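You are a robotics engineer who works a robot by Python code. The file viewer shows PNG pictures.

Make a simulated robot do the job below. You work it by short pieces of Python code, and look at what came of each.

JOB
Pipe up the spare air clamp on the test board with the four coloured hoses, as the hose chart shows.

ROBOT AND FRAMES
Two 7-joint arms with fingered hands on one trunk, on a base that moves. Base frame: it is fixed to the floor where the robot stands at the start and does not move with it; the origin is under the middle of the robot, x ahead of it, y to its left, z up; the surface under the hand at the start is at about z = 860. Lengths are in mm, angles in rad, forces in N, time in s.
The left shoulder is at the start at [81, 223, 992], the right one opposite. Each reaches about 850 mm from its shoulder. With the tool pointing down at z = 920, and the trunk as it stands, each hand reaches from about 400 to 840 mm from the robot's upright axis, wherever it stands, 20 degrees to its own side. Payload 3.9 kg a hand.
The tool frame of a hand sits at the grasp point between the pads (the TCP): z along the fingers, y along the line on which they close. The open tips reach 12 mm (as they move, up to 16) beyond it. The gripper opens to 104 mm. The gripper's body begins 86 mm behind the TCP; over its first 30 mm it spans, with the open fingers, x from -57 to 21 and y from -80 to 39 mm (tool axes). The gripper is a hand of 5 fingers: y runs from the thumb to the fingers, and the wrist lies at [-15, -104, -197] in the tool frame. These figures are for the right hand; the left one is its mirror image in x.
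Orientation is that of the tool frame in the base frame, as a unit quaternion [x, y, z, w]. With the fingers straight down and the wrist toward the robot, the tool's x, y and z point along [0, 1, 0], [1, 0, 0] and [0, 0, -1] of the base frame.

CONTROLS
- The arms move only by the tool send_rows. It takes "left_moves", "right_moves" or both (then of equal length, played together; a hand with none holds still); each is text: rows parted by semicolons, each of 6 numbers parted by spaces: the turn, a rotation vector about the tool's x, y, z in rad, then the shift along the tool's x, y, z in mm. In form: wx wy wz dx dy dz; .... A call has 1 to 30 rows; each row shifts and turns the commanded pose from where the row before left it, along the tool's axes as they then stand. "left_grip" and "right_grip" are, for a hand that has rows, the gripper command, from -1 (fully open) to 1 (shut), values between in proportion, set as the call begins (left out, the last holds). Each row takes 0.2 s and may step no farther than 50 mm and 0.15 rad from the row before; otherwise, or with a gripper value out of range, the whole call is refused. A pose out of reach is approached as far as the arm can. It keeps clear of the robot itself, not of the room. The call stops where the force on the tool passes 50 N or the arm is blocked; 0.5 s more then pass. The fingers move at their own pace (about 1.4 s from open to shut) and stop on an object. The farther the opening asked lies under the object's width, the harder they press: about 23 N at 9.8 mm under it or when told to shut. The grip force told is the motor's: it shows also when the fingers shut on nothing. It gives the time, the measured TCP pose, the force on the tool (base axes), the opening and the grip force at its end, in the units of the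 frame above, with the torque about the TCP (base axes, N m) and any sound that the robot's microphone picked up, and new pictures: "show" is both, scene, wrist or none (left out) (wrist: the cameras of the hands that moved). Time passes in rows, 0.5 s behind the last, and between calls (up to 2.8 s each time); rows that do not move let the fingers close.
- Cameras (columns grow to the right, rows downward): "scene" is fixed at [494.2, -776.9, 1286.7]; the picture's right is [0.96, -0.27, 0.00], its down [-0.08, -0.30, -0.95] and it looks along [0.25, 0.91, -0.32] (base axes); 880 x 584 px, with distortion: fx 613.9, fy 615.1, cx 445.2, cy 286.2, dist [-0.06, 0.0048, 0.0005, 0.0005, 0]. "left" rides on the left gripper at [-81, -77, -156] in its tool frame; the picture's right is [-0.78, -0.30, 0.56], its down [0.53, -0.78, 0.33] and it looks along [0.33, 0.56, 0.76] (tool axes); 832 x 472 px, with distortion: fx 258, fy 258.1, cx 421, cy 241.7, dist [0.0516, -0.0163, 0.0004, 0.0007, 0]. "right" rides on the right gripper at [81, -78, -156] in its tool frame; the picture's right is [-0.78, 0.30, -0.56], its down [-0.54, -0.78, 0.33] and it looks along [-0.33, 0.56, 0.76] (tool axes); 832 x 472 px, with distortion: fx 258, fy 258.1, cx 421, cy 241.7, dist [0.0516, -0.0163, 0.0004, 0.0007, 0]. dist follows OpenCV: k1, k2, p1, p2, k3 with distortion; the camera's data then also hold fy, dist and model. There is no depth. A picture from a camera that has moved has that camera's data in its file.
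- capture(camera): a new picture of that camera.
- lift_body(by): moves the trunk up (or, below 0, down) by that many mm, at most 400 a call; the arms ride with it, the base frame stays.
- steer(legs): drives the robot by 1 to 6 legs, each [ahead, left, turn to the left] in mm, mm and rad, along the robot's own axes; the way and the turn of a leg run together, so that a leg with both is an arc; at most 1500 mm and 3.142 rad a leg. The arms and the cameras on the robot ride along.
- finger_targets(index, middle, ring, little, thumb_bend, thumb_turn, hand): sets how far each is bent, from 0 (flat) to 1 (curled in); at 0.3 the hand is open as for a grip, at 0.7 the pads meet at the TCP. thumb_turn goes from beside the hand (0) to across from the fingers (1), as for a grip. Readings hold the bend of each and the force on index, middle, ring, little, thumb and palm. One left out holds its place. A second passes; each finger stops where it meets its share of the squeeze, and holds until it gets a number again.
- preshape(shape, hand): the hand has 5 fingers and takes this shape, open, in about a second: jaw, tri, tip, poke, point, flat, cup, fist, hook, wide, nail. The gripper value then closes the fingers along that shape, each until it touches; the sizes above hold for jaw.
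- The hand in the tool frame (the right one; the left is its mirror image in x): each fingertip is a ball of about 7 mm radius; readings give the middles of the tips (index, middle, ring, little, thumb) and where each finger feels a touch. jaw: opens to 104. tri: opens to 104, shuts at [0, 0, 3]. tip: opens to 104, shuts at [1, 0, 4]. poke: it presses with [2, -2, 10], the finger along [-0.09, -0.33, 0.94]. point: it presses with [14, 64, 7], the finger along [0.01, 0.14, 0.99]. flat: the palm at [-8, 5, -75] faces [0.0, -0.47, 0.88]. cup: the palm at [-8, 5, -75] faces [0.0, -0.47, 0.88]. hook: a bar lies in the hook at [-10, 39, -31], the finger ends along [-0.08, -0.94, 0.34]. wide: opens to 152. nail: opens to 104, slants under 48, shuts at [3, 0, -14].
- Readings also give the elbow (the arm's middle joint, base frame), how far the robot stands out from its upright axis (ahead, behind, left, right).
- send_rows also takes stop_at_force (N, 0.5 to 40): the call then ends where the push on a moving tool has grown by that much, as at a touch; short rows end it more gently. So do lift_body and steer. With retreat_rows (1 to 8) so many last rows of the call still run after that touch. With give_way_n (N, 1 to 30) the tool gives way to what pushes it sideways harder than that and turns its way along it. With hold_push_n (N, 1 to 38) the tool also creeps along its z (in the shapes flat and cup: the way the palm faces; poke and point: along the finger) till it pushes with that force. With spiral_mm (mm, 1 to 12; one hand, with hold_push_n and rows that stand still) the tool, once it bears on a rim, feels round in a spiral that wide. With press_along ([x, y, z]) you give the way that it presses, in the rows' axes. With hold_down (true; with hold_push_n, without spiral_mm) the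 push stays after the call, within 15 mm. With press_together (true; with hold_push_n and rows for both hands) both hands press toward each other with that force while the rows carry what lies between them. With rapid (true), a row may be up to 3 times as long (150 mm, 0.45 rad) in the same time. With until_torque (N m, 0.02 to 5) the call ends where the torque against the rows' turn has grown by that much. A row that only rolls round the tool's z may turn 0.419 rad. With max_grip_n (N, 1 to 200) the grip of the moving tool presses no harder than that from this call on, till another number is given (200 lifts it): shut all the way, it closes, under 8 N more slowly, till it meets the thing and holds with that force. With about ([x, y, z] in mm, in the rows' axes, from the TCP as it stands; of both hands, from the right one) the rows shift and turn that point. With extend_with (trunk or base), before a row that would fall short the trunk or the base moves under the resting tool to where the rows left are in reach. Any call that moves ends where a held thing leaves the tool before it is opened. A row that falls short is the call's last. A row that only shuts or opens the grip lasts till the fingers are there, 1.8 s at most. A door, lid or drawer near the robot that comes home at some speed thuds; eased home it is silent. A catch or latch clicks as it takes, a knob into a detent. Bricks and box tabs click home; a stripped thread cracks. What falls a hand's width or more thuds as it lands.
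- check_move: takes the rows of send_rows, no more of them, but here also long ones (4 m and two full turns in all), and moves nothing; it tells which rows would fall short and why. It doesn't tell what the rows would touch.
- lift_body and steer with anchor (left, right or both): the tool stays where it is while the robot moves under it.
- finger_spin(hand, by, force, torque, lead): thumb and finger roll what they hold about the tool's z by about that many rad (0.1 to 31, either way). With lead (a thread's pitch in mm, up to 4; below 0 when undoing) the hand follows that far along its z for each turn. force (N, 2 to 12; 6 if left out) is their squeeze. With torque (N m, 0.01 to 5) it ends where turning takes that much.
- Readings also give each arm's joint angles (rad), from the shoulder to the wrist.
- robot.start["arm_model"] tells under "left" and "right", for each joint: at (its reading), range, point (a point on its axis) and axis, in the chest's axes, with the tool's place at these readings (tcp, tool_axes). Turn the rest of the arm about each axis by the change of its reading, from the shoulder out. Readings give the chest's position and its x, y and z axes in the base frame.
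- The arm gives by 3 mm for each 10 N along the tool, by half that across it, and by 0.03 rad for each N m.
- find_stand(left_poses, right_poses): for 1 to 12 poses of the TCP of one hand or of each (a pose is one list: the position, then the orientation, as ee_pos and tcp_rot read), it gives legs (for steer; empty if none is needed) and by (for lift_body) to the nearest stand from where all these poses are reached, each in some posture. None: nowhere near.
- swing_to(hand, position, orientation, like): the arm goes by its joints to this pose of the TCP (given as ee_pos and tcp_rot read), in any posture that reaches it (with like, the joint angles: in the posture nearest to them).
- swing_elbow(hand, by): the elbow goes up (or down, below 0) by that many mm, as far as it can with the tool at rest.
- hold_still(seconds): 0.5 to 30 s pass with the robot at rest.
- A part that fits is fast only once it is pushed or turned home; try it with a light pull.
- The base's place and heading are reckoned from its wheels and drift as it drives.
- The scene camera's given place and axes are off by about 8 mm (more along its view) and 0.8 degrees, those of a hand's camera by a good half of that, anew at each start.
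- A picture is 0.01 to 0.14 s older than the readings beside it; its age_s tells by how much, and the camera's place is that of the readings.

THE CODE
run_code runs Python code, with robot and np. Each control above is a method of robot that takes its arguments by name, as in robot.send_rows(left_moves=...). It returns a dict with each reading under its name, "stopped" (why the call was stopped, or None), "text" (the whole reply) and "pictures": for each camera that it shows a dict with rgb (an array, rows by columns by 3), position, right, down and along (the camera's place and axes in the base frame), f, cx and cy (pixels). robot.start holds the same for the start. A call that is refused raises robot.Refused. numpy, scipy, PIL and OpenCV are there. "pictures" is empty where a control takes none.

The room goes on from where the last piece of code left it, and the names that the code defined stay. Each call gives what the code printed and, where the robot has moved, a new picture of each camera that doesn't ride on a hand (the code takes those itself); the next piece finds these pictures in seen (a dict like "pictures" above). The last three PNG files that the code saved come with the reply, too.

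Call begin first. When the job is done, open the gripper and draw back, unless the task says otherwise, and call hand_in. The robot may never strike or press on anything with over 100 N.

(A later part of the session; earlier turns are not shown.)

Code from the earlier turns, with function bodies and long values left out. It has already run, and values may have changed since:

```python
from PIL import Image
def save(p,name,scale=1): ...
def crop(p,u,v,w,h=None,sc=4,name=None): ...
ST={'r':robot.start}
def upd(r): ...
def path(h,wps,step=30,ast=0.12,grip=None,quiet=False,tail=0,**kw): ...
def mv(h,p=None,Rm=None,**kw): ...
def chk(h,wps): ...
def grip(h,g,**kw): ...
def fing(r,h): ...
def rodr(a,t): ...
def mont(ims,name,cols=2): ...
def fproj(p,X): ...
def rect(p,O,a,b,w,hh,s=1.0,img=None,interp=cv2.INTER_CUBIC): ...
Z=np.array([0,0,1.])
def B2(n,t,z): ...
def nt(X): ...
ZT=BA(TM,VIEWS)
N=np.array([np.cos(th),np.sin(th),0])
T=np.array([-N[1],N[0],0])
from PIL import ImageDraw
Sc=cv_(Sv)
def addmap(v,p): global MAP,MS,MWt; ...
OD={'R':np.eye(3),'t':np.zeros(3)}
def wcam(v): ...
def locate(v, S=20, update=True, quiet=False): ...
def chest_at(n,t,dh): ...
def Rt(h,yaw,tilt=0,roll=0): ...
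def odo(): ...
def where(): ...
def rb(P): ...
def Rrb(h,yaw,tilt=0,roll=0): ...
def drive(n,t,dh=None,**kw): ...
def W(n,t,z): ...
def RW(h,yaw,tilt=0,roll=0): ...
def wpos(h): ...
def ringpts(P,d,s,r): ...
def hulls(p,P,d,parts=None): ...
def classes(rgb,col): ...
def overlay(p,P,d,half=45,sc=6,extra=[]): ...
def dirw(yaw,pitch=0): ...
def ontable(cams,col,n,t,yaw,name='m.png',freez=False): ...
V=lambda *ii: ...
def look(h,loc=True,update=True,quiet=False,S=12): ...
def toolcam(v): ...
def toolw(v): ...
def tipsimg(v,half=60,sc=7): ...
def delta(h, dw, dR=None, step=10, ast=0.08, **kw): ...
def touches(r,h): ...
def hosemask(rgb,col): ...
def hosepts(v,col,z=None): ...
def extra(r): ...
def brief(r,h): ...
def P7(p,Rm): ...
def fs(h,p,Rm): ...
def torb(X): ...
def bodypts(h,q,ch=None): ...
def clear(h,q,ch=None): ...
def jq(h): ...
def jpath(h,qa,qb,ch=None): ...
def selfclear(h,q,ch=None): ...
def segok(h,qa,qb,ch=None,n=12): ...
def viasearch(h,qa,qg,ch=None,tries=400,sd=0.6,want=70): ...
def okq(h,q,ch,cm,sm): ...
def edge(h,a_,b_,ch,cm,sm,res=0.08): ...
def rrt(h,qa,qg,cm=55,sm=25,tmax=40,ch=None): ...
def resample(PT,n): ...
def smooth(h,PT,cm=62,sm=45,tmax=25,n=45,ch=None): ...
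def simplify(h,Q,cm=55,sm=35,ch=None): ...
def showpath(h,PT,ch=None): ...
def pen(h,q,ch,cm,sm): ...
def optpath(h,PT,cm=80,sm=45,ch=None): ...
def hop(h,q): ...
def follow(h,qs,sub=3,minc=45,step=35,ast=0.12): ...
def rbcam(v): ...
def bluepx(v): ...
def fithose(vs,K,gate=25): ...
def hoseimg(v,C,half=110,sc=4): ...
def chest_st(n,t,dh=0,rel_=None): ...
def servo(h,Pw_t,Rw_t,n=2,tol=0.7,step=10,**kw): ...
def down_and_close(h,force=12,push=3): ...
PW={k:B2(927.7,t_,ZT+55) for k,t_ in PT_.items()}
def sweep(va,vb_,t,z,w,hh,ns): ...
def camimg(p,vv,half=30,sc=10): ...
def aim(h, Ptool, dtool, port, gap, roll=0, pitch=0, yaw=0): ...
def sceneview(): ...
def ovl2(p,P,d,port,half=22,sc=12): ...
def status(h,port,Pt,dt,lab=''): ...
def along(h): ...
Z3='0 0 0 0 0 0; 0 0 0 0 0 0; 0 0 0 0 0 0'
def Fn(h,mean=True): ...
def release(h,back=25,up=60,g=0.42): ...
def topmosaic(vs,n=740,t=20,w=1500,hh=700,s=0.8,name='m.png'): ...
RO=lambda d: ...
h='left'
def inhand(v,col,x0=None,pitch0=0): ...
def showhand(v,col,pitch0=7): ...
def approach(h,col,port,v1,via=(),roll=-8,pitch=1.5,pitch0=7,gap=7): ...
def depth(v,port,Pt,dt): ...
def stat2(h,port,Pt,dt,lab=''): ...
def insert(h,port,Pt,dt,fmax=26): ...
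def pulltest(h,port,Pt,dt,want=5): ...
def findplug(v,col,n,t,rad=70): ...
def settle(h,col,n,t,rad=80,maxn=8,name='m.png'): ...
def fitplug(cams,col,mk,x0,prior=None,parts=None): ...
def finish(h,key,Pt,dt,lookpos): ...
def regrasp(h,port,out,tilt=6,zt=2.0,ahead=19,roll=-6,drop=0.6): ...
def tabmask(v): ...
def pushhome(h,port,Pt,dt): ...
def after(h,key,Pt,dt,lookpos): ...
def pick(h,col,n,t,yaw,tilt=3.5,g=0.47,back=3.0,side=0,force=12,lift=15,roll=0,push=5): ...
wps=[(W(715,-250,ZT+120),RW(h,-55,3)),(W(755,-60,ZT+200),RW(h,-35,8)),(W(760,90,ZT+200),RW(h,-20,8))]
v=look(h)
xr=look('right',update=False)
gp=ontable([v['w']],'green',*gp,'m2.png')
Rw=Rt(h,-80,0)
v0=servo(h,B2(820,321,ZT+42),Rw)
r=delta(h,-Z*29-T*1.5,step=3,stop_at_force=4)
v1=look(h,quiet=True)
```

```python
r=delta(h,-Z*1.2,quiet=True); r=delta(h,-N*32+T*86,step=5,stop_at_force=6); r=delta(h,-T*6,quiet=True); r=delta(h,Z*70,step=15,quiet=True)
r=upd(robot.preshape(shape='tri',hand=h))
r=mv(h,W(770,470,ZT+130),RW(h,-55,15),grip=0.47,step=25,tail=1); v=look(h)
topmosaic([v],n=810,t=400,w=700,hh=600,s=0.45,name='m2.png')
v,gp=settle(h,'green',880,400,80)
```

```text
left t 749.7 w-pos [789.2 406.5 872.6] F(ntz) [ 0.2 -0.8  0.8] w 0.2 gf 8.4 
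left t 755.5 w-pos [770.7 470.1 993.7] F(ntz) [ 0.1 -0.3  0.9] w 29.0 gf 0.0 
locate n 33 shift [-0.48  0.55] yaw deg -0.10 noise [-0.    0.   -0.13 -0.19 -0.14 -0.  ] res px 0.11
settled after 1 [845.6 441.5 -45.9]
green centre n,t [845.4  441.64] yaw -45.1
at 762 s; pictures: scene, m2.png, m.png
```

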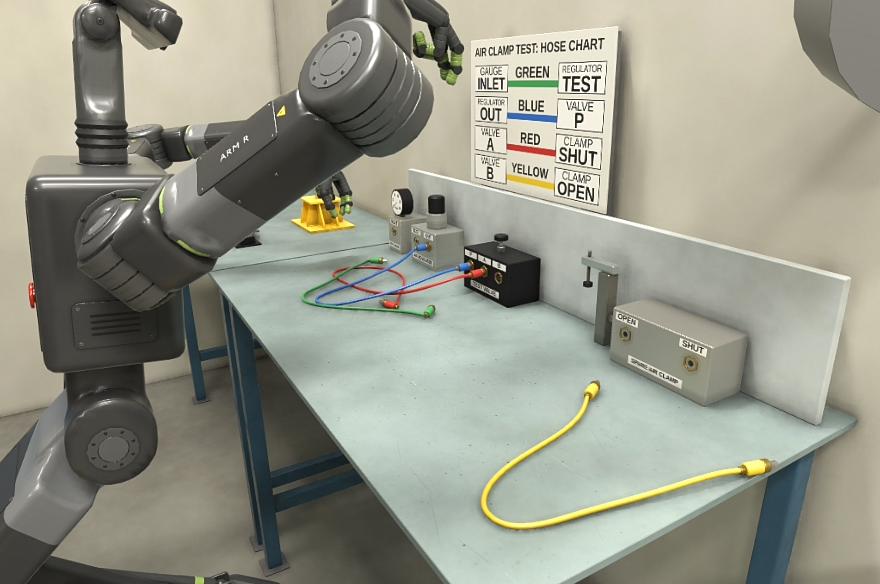

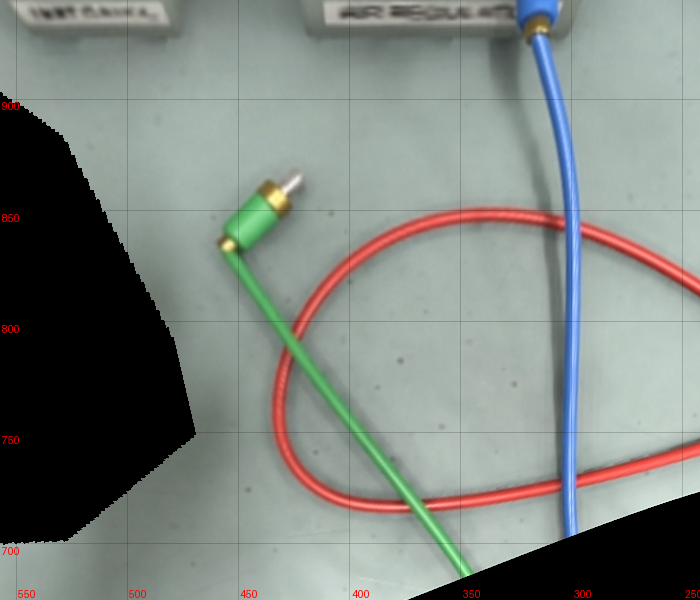

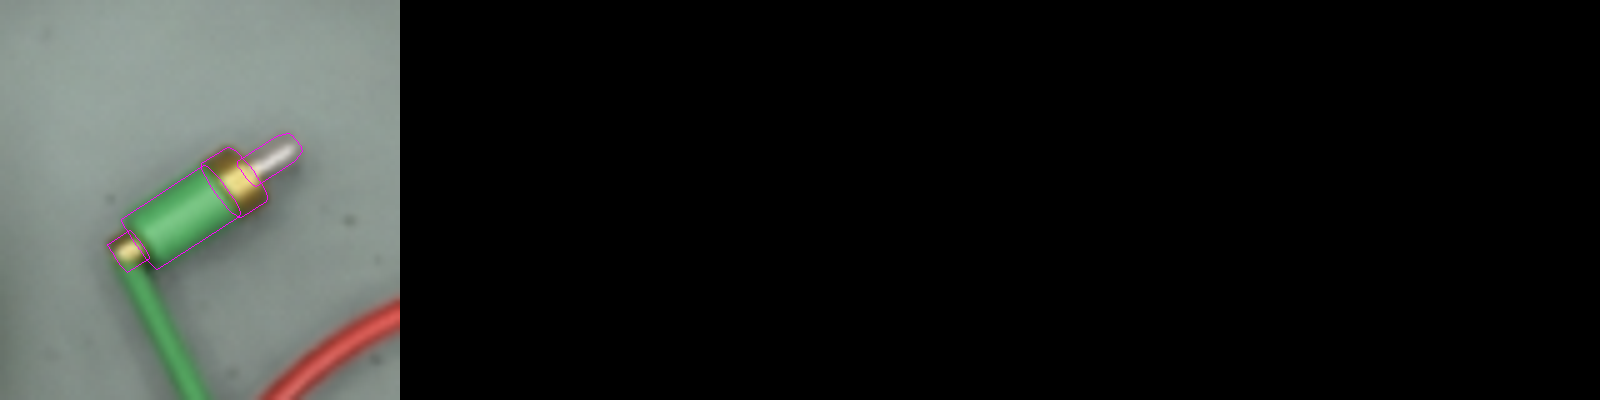

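```python
addmap(v,v['w'])
v0,v1=pick(h,'green',*gp,tilt=0.3,back=4.0,g=0.52,force=10,push=4,lift=15)
mont([crop(v0,425,285,80,80,5),showhand(v1,'green',0.3)],'m2.png')
Pt,dt=approach(h,'green',PW['INLET'],v1,via=[(W(845,455,ZT+50),RW(h,-35,1))],pitch0=0.3,pitch=2.5,roll=-8)
```

```text
left t 765.5 w-pos [841.6 444.4 906.8] F(ntz) [ 0.1  0.4 -0.4] w 26.1 gf 0.1 
servo err ntz [-0.6 -0.2  0.3]
left t 774.4 w-pos [842.5 444.2 872.4] F(ntz) [0.8 0.1 2. ] w 24.7 gf 0.0 ["stopped in row 11 (left hand): the force on the tool changed by as much as was asked; the commanded pose now lies on the row's line, as far along as the tool got"]
  down ff [0.0, 0.1, 0.0, 0.1, 3.8, 0.0] [843.09 444.3  872.  ]
  tips [[-9.0, 10.0, 4.5], [8.9, 10.1, 3.7], [25.0, -6.0, -63.8], [36.4, -7.1, -68.7], [-0.4, -14.2, 2.9]] bend [0.67, 0.68, 1.0, 1.0, 0.65, 1.0] ff [5.7, 4.5, 0.0, 0.1, 13.7, 0.0] w 9.3
   left_touch [[-10.0, 6.4, 4.6], [8.9, 5.7, 3.9], None, None, [-0.8, -12.5, 5.5]]
left t 779.6 w-pos [842.2 445.1 885.2] F(ntz) [-0.1 -0.4  0.9] w 9.2 gf 10.0 
  tips [[-9.0, 10.0, 4.5], [9.4, 11.7, 3.7], [24.9, -3.7, -66.4], [36.7, -5.6, -69.8], [-0.4, -14.2, 2.9]] bend [0.67, 0.68, 1.0, 1.0, 0.65, 1.0] ff [5.0, 4.9, 0.1, 0.0, 9.9, 0.0] w 9.2
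   left_touch [[-9.9, 6.3, 3.8], [8.5, 5.0, 3.9], None, None, [0.3, -8.9, 4.2]]
locate: too few 4
  inhand ahead 18.1 y -2.0 z 3.3 yaw -1.4 pitch -0.2 tip [-31.11  -2.79   3.14]
left t 784.4 w-pos [866.8 509.3 922.3] F(ntz) [-0.2 -0.7 -0.2] w 9.4 gf 9.6 
  inhand ahead 17.1 y -2.4 z 3.9 yaw 0.1 pitch -0.7 tip [-30.06  -2.34   3.54]
   left_touch [[-8.8, 5.5, 3.5], [9.1, 6.1, 4.5], None, None, [-0.4, -9.5, 4.2]]
servo err ntz [ 0.3 -0.5 -0.3]
[ 1.84  0.6  -1.94  0.85  1.36 -1.56  1.82] cam [ 965.  455. 1078.]
  inhand ahead 17.0 y -2.3 z 4.0 yaw 0.3 pitch -0.3 tip [-30.03  -2.19   3.78]
at 791 s; pictures: scene, m2.png, m.png
```

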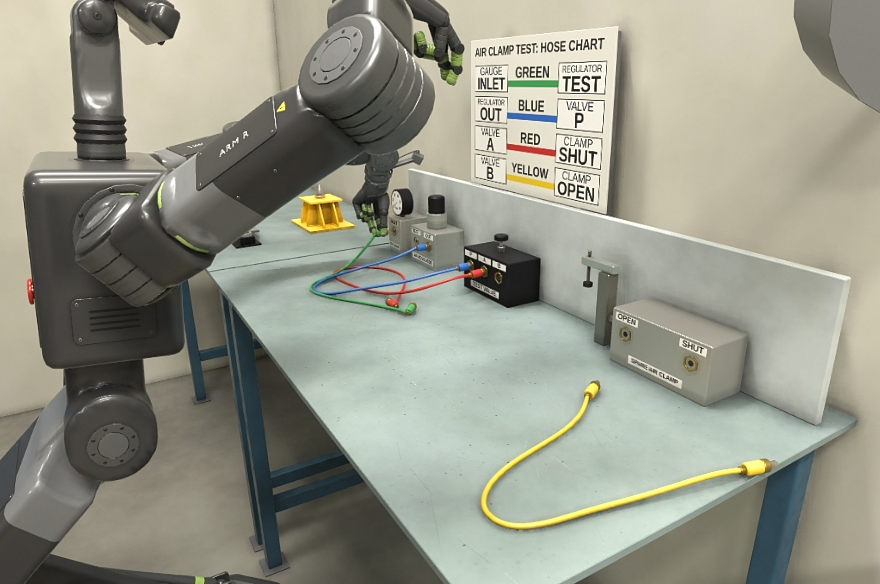

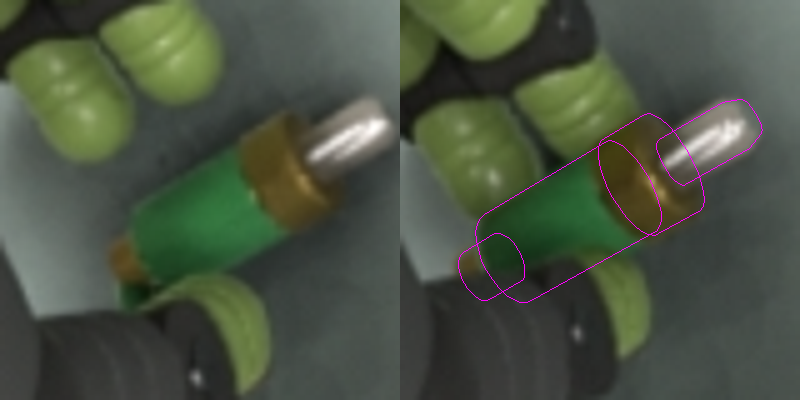

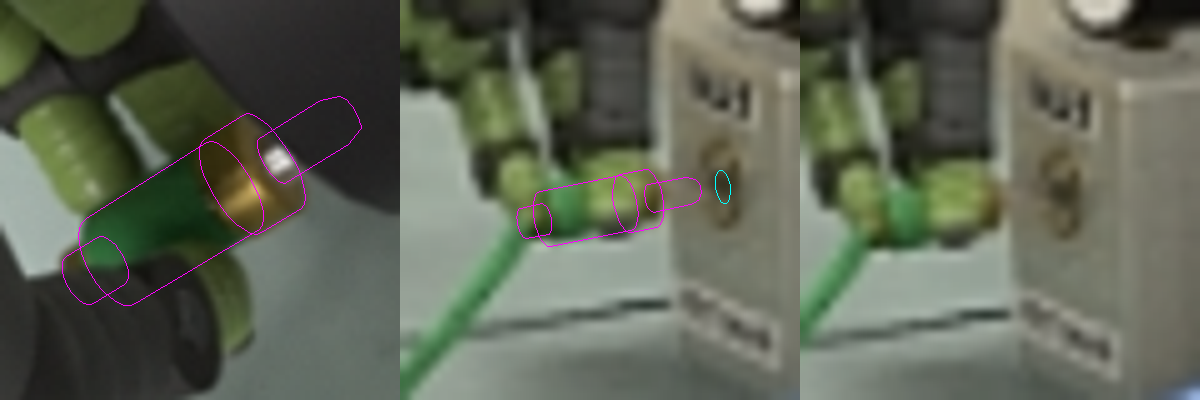

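```python
def findbore(h,port,Pt,dt):
    r=delta(h,N*16,step=1.5,stop_at_force=4,quiet=True); v=stat2(h,port,Pt,dt,'touch')
    if depth(v,port,Pt,dt)<5.5:
        r=upd(robot.send_rows(**{h+'_moves':Z3},hold_push_n=9,spiral_mm=3.5,press_along=along(h),max_grip_n=14)); print(extra(r)); v=stat2(h,port,Pt,dt,'spiral')
    r=ST['r']; fing(r,h); touches(r,h)
    mont([crop(v,425,280,80,80,5),crop(sceneview(),*fproj(Sc,port-N*15),40,40,10)],'m.png',3)
    return v
v=findbore(h,PW['INLET'],Pt,dt)
```

```text
left t 795.1 w-pos [897.  511.6 918.6] F(ntz) [-3.6  1.8 -0.2] w 9.5 gf 10.0 ["stopped in row 9 (left hand): the force on the tool changed by as much as was asked; the commanded pose now lies on the row's line, as far along as the tool got"]
locate: too few 5
touch tip-port [ 2.1 -0.7 -1.8] F [-3.5  1.  -0.4] T [-0.02, 0.0, -0.01] ff [4.8, 5.0, 9.5, 0.0] camn 974 
['the left tool went since the first touch: [4.7, 3.2, -1.4]', 'stopped in row 3 (left hand): it sank and bears again, or is held from two sides; the commanded pose is now the measured one']
locate: too few 4
spiral tip-port [ 7.7  1.5 -2.7] F [-4.3  1.   0.3] T [-0.03, 0.02, -0.01] ff [7.7, 7.0, 13.9, 0.0] camn 981 
  tips [[-9.1, 9.9, 3.9], [7.7, 10.6, 4.1], [24.9, -3.7, -66.4], [36.7, -5.6, -69.8], [-1.2, -13.8, 3.1]] bend [0.67, 0.68, 1.0, 1.0, 0.65, 1.0] ff [7.7, 7.0, 0.1, 0.1, 13.9, 0.0] w 7.8
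   left_touch [[-10.0, 6.7, 5.3], [7.6, 5.8, 3.8], None, None, [-1.7, -9.2, 3.9]]
at 807 s; pictures: scene, m.png
```

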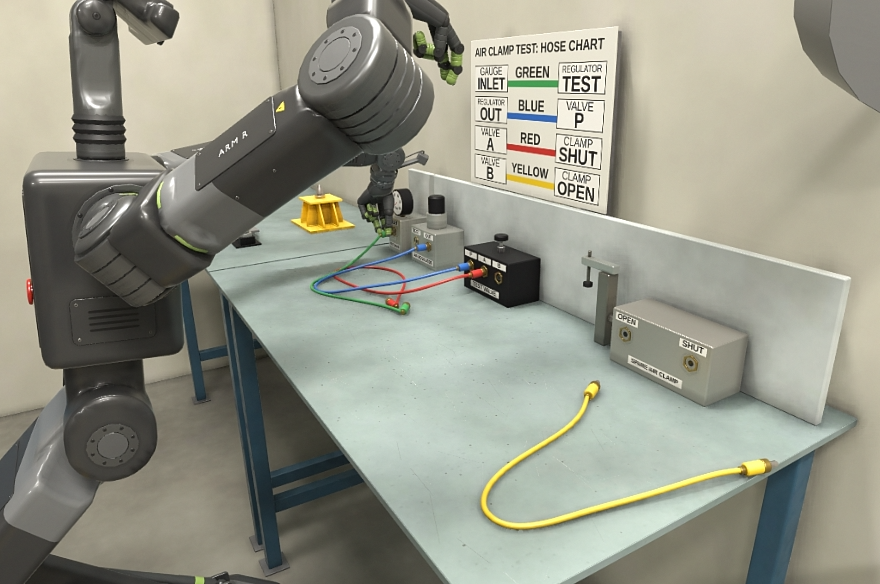

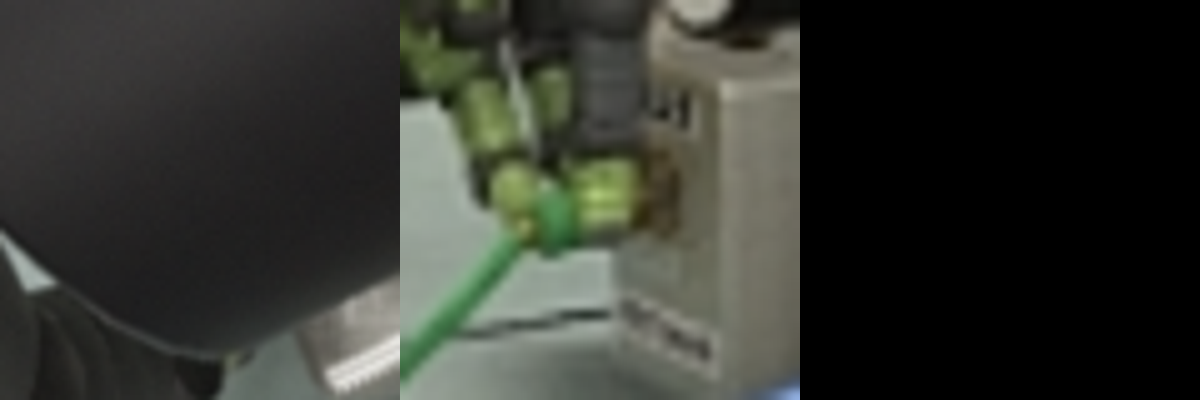

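```python
def deepen(h,port,Pt,dt,down=2.5,dtilt=5,back=1.0,pre=True):
    if pre:
        r=delta(h,N*6,step=1.5,stop_at_force=8,max_grip_n=16,quiet=True); print(extra(r),Fn(h,False))
        r=delta(h,-N*2.5,step=1.5,quiet=True,tail=1); v=stat2(h,port,Pt,dt,'seated')
    r=grip(h,0.52); v=look(h,quiet=True)
    r=delta(h,-Z*down-N*back,rodr(T,-np.radians(dtilt)),step=2,ast=0.04,tail=1,quiet=True); v0=look(h,quiet=True); print('open F',Fn(h)); s0=sceneview()
    r=grip(h,1.0,max_grip_n=14); v=stat2(h,port,Pt,dt,'regrasped'); fing(ST['r'],h); touches(ST['r'],h)
    uv=fproj(Sc,port-N*15); mont([crop(v0,425,280,80,80,5),crop(v,425,280,80,80,5),crop(s0,*uv,40,40,10),crop(sceneview(),*uv,40,40,10)],'m.png',4)
deepen(h,PW['INLET'],Pt,dt,down=2.0,dtilt=5,back=1.0)
```

```text
[] [-10.29  -0.6    1.4 ]
locate: too few 5
seated tip-port [ 8.7  1.6 -2.3] F [-8.4 -0.8  1. ] T [0.01, 0.03, 0.0] ff [7.8, 7.3, 15.6, 0.1] camn 982 
locate: too few 3
locate: too few 5
open F [0.2  0.09 0.09]
locate: too few 4
regrasped tip-port [ 9.9  1.6 -2.5] F [-0.6 -1.8 -0.2] T [0.0, 0.02, -0.04] ff [6.5, 6.8, 14.7, 0.1] camn 968 
  tips [[-8.2, 10.9, 3.8], [7.6, 11.3, 3.1], [25.2, -6.6, -64.4], [36.8, -6.0, -70.1], [1.6, -12.6, 4.1]] bend [0.67, 0.67, 1.0, 1.0, 0.67, 1.0] ff [6.5, 6.8, 0.1, 0.0, 14.7, 0.1] w 9.0
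   left_touch [[-7.3, 6.4, 2.5], [8.0, 7.2, 3.4], None, None, [-0.4, -8.1, 2.1]]
at 821 s; pictures: scene, m.png
```

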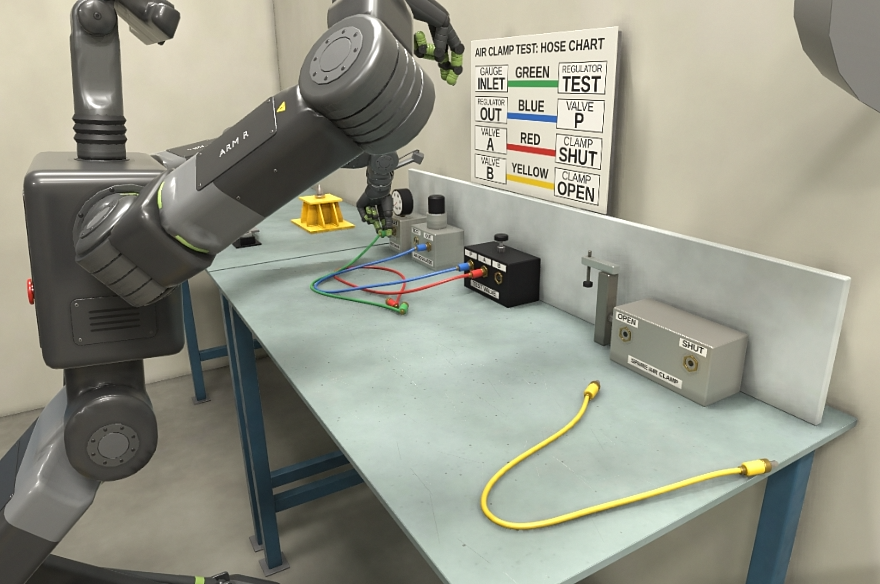

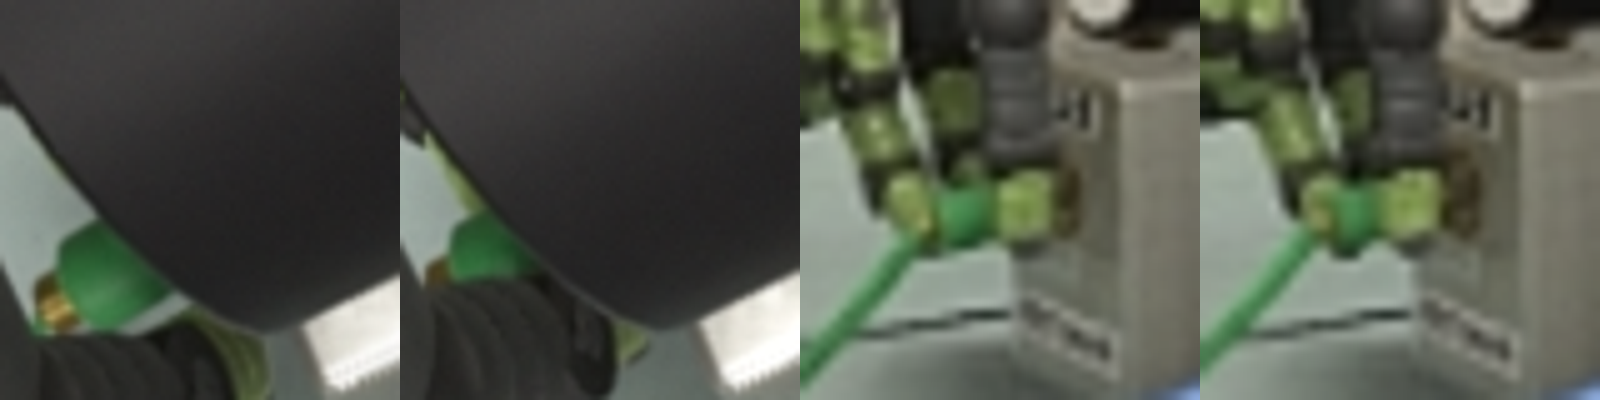

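```python
deepen(h,PW['INLET'],Pt,dt,down=0.3,dtilt=0,back=5.5,pre=False)
```

```text
locate: too few 4
locate: too few 3
open F [-0.2   0.49  0.32]
locate: too few 3
regrasped tip-port [ 4.2  1.4 -3. ] F [ 2.3 -1.2 -0.1] T [0.0, 0.03, -0.05] ff [5.6, 6.5, 13.1, 0.0] camn 962 
  tips [[-7.9, 11.6, 3.3], [8.1, 12.4, 2.8], [24.7, -5.2, -64.7], [36.9, -4.8, -70.9], [0.2, -13.2, 3.0]] bend [0.67, 0.67, 1.0, 1.0, 0.66, 1.0] ff [5.6, 6.5, 0.1, 0.1, 13.1, 0.0] w 10.9
   left_touch [[-7.9, 7.2, 2.2], [9.5, 6.9, 1.9], None, None, [0.1, -7.9, 2.1]]
at 833 s; pictures: scene, m.png
```

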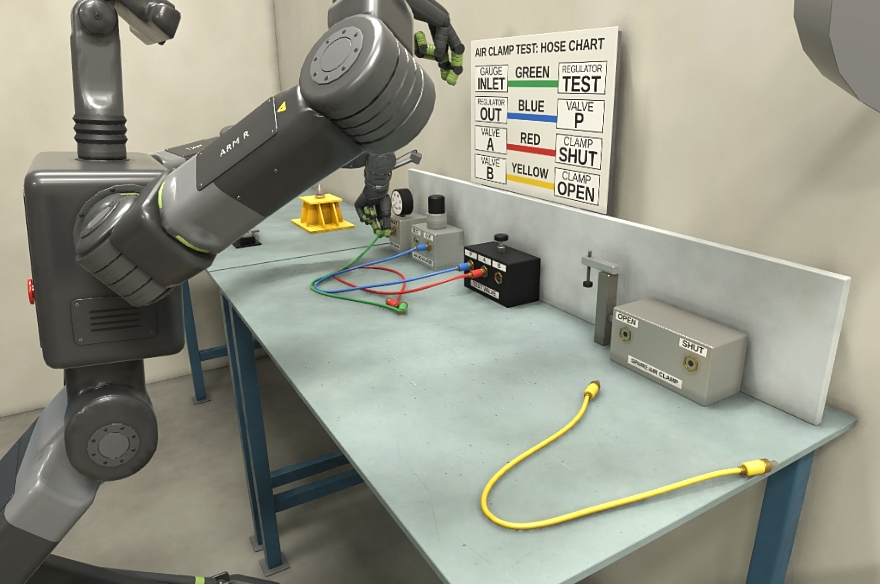

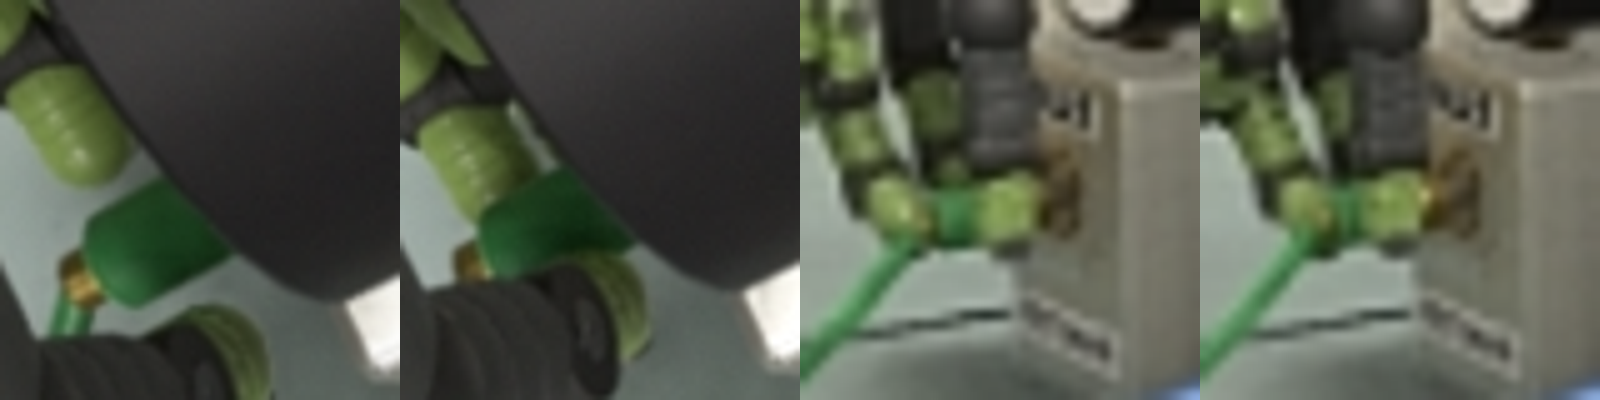

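```python
def pushhome(h,port,Pt,dt,first=12):
    for i,L_ in enumerate((first,3,2.5,2.5)):
        r=delta(h,N*L_,step=1.5,stop_at_force=22 if i==0 else 8,max_grip_n=23,quiet=True); snap='snap' in r['text']; print(extra(r)); v=stat2(h,port,Pt,dt,'push'); touches(ST['r'],h); snap|='snap' in ST['r']['text']
        ff=ST['r'][h+'_finger forces']
        if snap or Fn(h)[0]<-23 or ff[4]<14 or ff[1]<4: break
    print('SNAP' if snap else 'no snap'); return snap,v
ok,v=pushhome(h,PW['INLET'],Pt,dt)
if ok: v=after(h,'INLET',Pt,dt,(W(750,540,ZT+140),RW(h,-45,25)))
else: mont([crop(v,425,280,80,80,6),crop(sceneview(),*fproj(Sc,PW['INLET']-N*10),44,44,11)],'m.png')
```

```text
[]
locate: too few 2
push tip-port [ 9.4  4.3 -1.7] F [-17.8  -0.9  -0.5] T [-0.04, 0.02, 0.03] ff [11.0, 10.8, 22.0, 0.0] camn 970 
   left_touch [[-8.2, 6.3, 2.4], [10.1, 8.6, 2.1], None, None, [3.5, -8.0, 1.9]]
[]
locate: too few 1
push tip-port [12.5  3.6 -2.6] F [-16.6  -1.8   0.7] T [-0.04, 0.01, 0.06] ff [10.0, 9.8, 23.0, 0.0] camn 973 
   left_touch [[-8.3, 6.0, 2.0], [11.6, 8.1, 2.4], None, None, [6.8, -7.1, -0.3]]
[]
locate: too few 1
push tip-port [15.4  3.2 -4.4] F [-16.4  -1.3  -0.3] T [-0.01, -0.03, 0.19] ff [13.0, 9.5, 22.8, 0.0] camn 976 
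   left_touch [[-9.5, 4.6, 1.1], [9.1, 7.8, 1.4], None, None, [6.5, -7.0, 0.4]]
[]
locate: too few 1
push tip-port [16.6  3.7 -4.3] F [-19.3  -2.3   0.1] T [-0.03, -0.02, 0.19] ff [13.2, 9.2, 22.0, 0.0] camn 978 
   left_touch [[-7.8, 5.8, 2.5], [8.8, 7.3, 1.7], None, None, [8.5, -6.6, 0.7]]
no snap
at 845 s; pictures: scene, m.png
```

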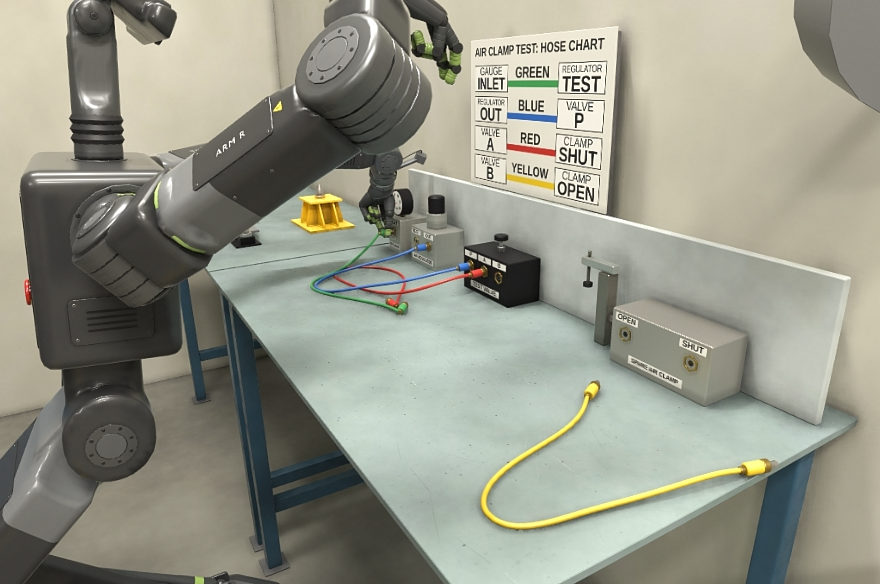

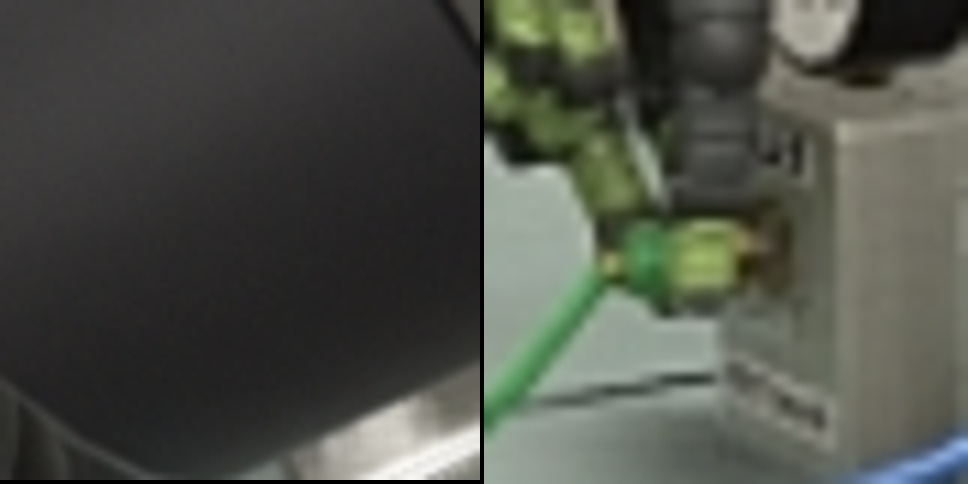

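```python
r=delta(h,-N*7,step=2,quiet=True,tail=1); print(Fn(h)); r=grip(h,0.45); r=delta(h,-N*25+Z*14,step=8,quiet=True)
r=mv(h,W(835,530,ZT+95),RW(h,-25,15),step=15,tail=1); v=look(h); s_=sceneview()
def plugdepth(v,col,port,s=0.15):
    im=Image.fromarray(rect(v['w'],port-N*15,-T,-N,300,400,s)); d=ImageDraw.Draw(im,'RGBA')
    for k in (0,7,30,35.5):
        y=199.5-(15-k)/s; d.line([(0,y),(300,y)],fill=(255,0,255,120))
    return im
mont([overlay(v['w'],PW['INLET'],N,36,6),overlay(s_,PW['INLET'],N,18,12),plugdepth(v,'green',PW['INLET'])],'m.png',3); save(v,'l.png')
```

```text
[-6.95 -1.28  0.8 ]
left t 854.5 w-pos [834.1 528.7 957.2] F(ntz) [ 0.  -0.3  0.7] w 27.8 gf 0.0 
locate n 10 shift [2.04 2.98] yaw deg -0.10 noise [ 0.01  0.01  0.86 -0.   -0.01 -0.  ] res px 0.18
at 856 s; pictures: scene, m.png, l.png
```

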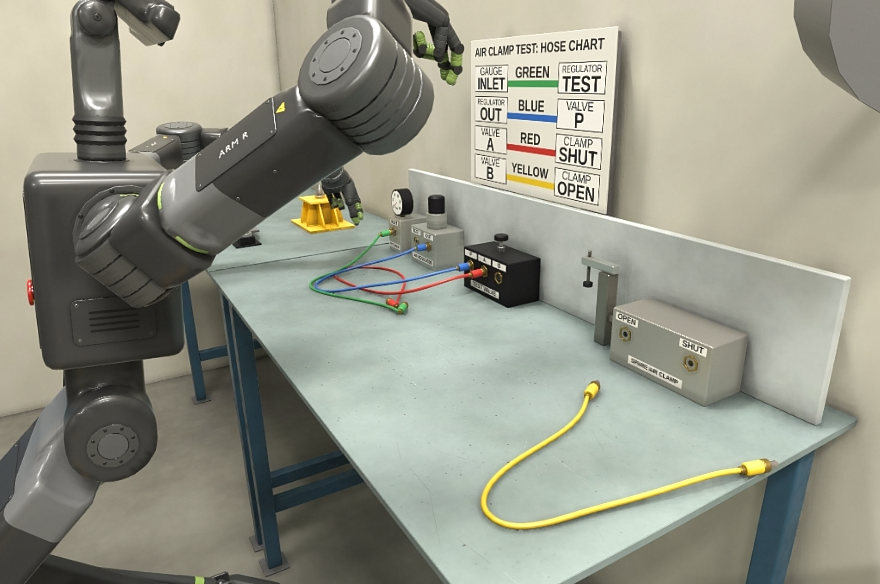

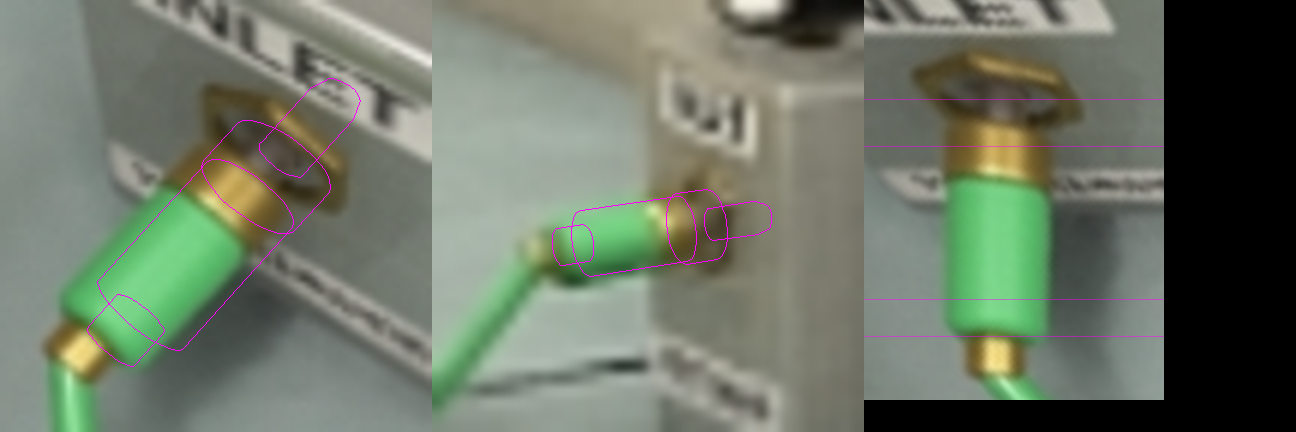

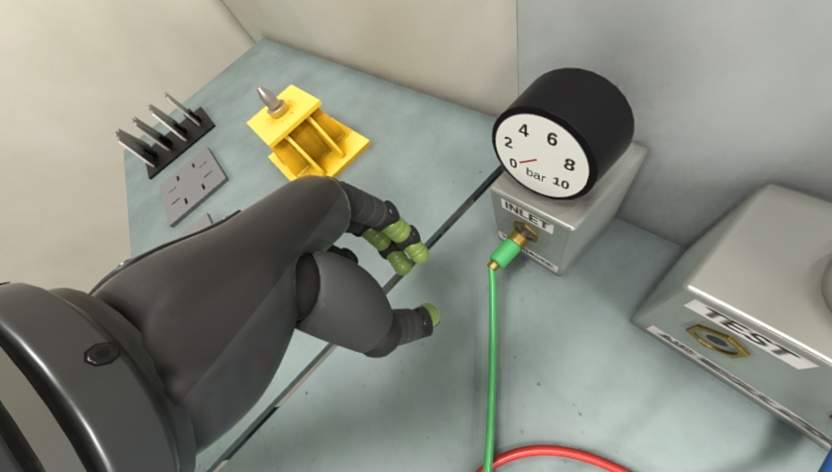

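```python
import inspect
v=look(h); s_=sceneview()
port=PW['INLET']
mont([plugdepth(v,'green',port),overlay(v['w'],port,N,36,6),crop(s_,*fproj(Sc,port-N*15),40,40,10)],'m.png',3); save(v,'l.png'); save(s_,'s.png')
print(wpos(h),jq(h))
```

```text
locate n 10 shift [-0.07 -0.12] yaw deg -0.00 noise [-0.   -0.    0.72  0.    0.01 -0.  ] res px 0.24
[836.84 529.73 957.1 ] [ 1.99  1.08 -1.91  1.61  1.04 -1.35  1.81]
at 860 s; pictures: scene, m.png, l.png, s.png
```

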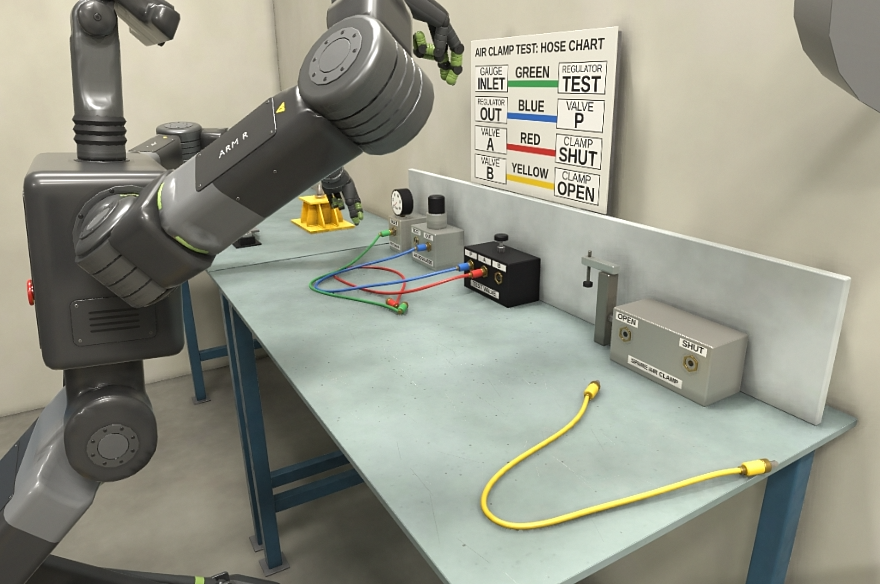

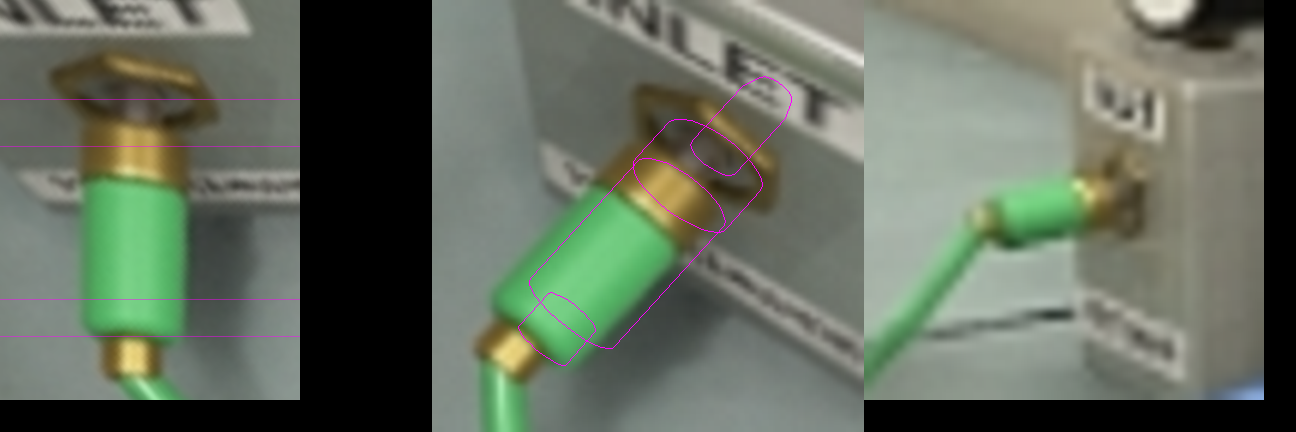

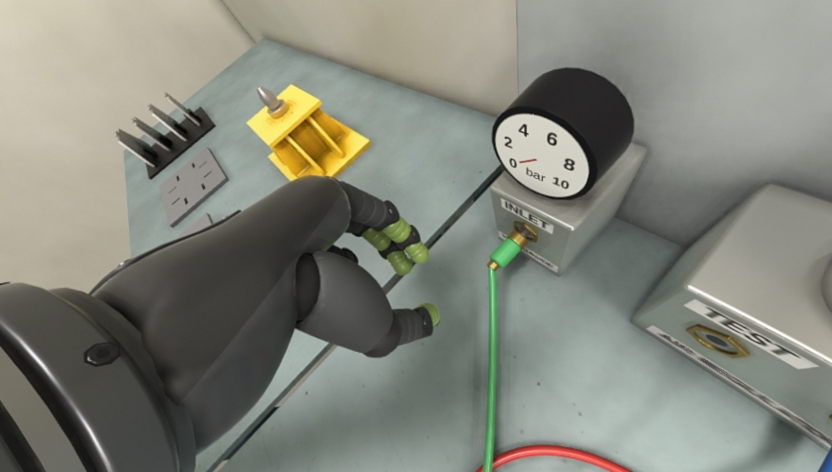

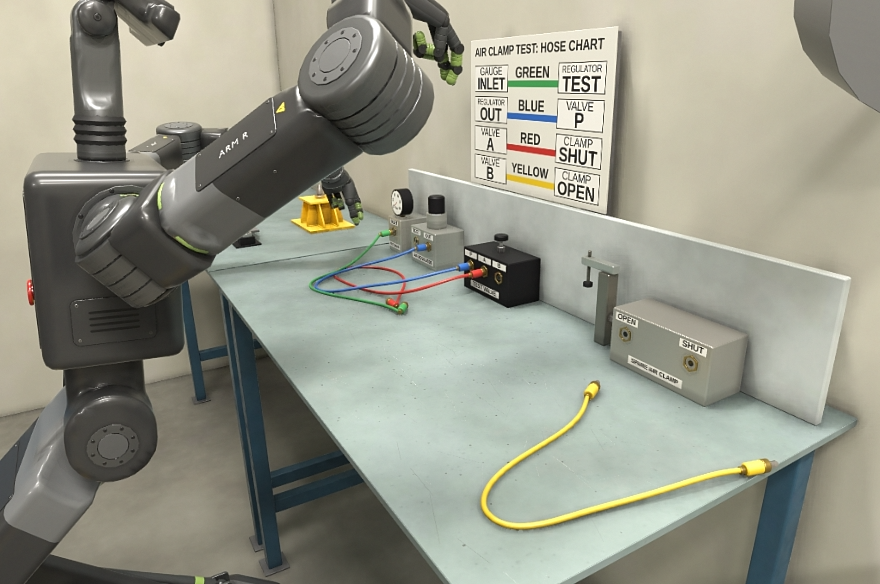

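```python
def facev(cam,port,s=0.1,w=400,dn=0):
    im=Image.fromarray(rect(cam,port+N*dn,-T,-Z,w,w,s)); d=ImageDraw.Draw(im,'RGBA'); c=(w-1)/2
    for k in range(-15,16,5):
        d.line([(c+k/s,0),(c+k/s,w)],fill=(255,0,255,160 if k==0 else 60)); d.line([(0,c+k/s),(w,c+k/s)],fill=(255,0,255,160 if k==0 else 60))
    return im
mont([facev(v['w'],PW['INLET']),facev(v['w'],PW['TEST']),facev(s_,PW['INLET'])],'m.png',3)
print(nt(v['w']['position']))
```

```text
[ 837.44  441.63 1119.46]
at 860 s; pictures: m.png
```

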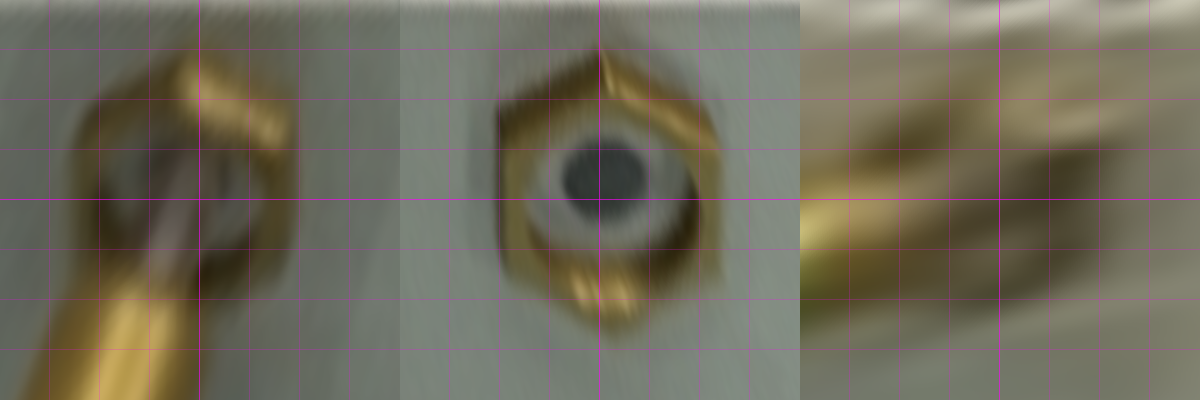

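```python
PW['INLET']=B2(927.7,509.8,ZT+54.8); port=PW['INLET']
Pt,dt,v0=regrasp(h,port,4.8,tilt=12,zt=0.3,ahead=21,roll=-6,drop=0.6)
v=stat2(h,port,Pt,dt,'regrasped'); s_=sceneview(); uv=fproj(Sc,port-N*15)
mont([crop(v0,425,280,80,80,5),crop(v,425,280,80,80,5),crop(s_,*uv,40,40,10)],'m.png',3); print(jq(h))
```

```text
left t 865.6 w-pos [898.6 509.4 939.7] F(ntz) [ 0.7 -0.6 -0.5] w 27.9 gf 0.2 
locate: too few 4
locate: too few 3
servo err ntz [-0.2 -0.1  0.1]
locate: too few 3
locate: too few 2
locate: too few 2
servo err ntz [ 0.7  1.  -1. ]
[-0.22 -0.67  0.11]
  tips [[-7.8, 14.1, 4.0], [8.9, 12.8, 2.7], [25.0, -6.7, -60.7], [36.8, -8.7, -67.4], [0.2, -10.8, 1.4]] bend [0.65, 0.66, 0.99, 1.0, 0.67, 1.0] ff [6.4, 5.4, 0.0, 0.0, 10.7, 0.0] w 11.6
   left_touch [[-7.5, 9.2, 5.8], [8.0, 9.7, 4.4], None, None, [1.6, -6.3, 4.4]]
[-0.45  0.46  0.29]
locate: too few 2
regrasped tip-port [ 7.6 -0.2  0.3] F [-0.9  1.1  0.7] T [0.0, 0.01, -0.02] ff [6.5, 5.7, 11.1, 0.0] camn 948 
[ 1.85  0.7  -1.9   1.07  1.21 -1.49  2.05]
at 877 s; pictures: scene, m.png
```

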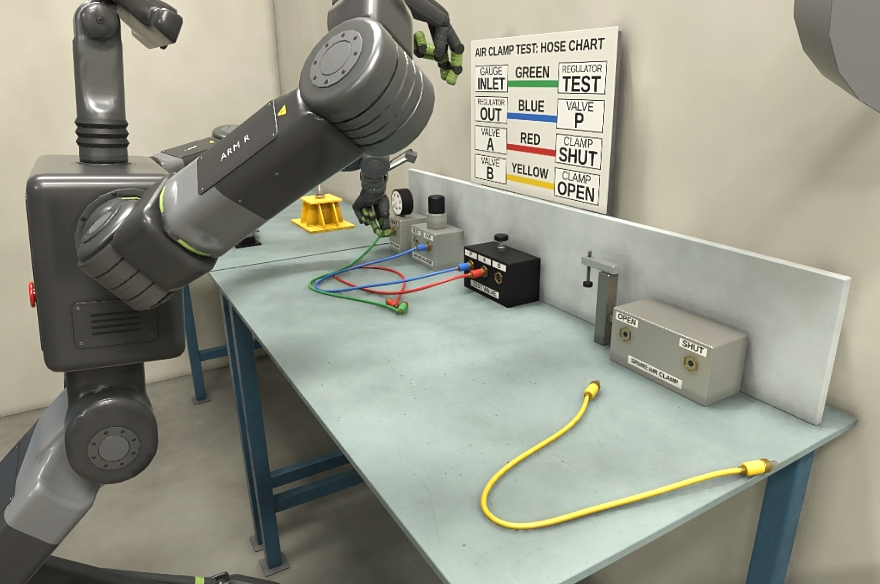

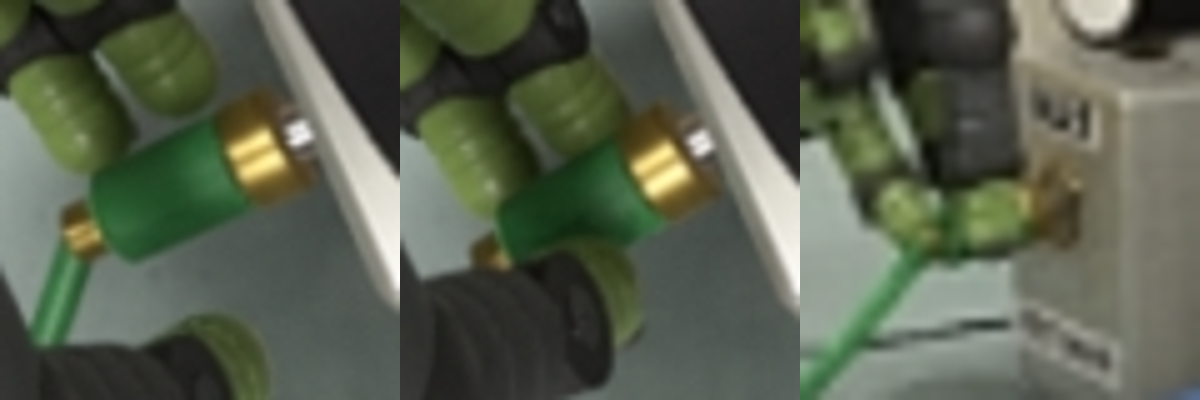

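```python
r=grip(h,0.5); v=look(h,quiet=True)
r=delta(h,-Z*4.5-N*1.0,step=2,tail=1,quiet=True); v0=look(h,quiet=True); print(Fn(h),wpos(h)); s0=sceneview()
r=grip(h,1.0,max_grip_n=14); v=stat2(h,port,Pt,dt,'regrasped'); fing(ST['r'],h); touches(ST['r'],h); s_=sceneview()
mont([crop(v0,425,280,80,80,5),crop(v,425,280,80,80,5),crop(s0,*uv,40,40,10),crop(s_,*uv,40,40,10)],'m.png',4); print(jq(h))
```

```text
locate: too few 2
locate: too few 1
[-0.06 -0.23  0.7 ] [901.27 510.62 913.  ]
locate: too few 2
regrasped tip-port [ 6.4  1.1 -6.6] F [-1.9  2.1  0.1] T [-0.03, 0.0, 0.01] ff [7.5, 6.2, 11.2, 0.0] camn 947 
  tips [[-9.0, 12.0, 4.4], [8.5, 10.3, 3.7], [25.0, -4.5, -65.4], [37.2, -6.6, -70.3], [-1.3, -13.0, 2.5]] bend [0.66, 0.68, 1.0, 1.0, 0.65, 1.0] ff [7.5, 6.2, 0.0, 0.0, 11.2, 0.0] w 10.5
   left_touch [[-9.5, 6.7, 3.1], [5.8, 5.0, 1.6], None, None, [0.5, -7.3, 2.3]]
[ 1.84  0.7  -1.9   1.08  1.21 -1.48  2.06]
at 888 s; pictures: scene, m.png
```

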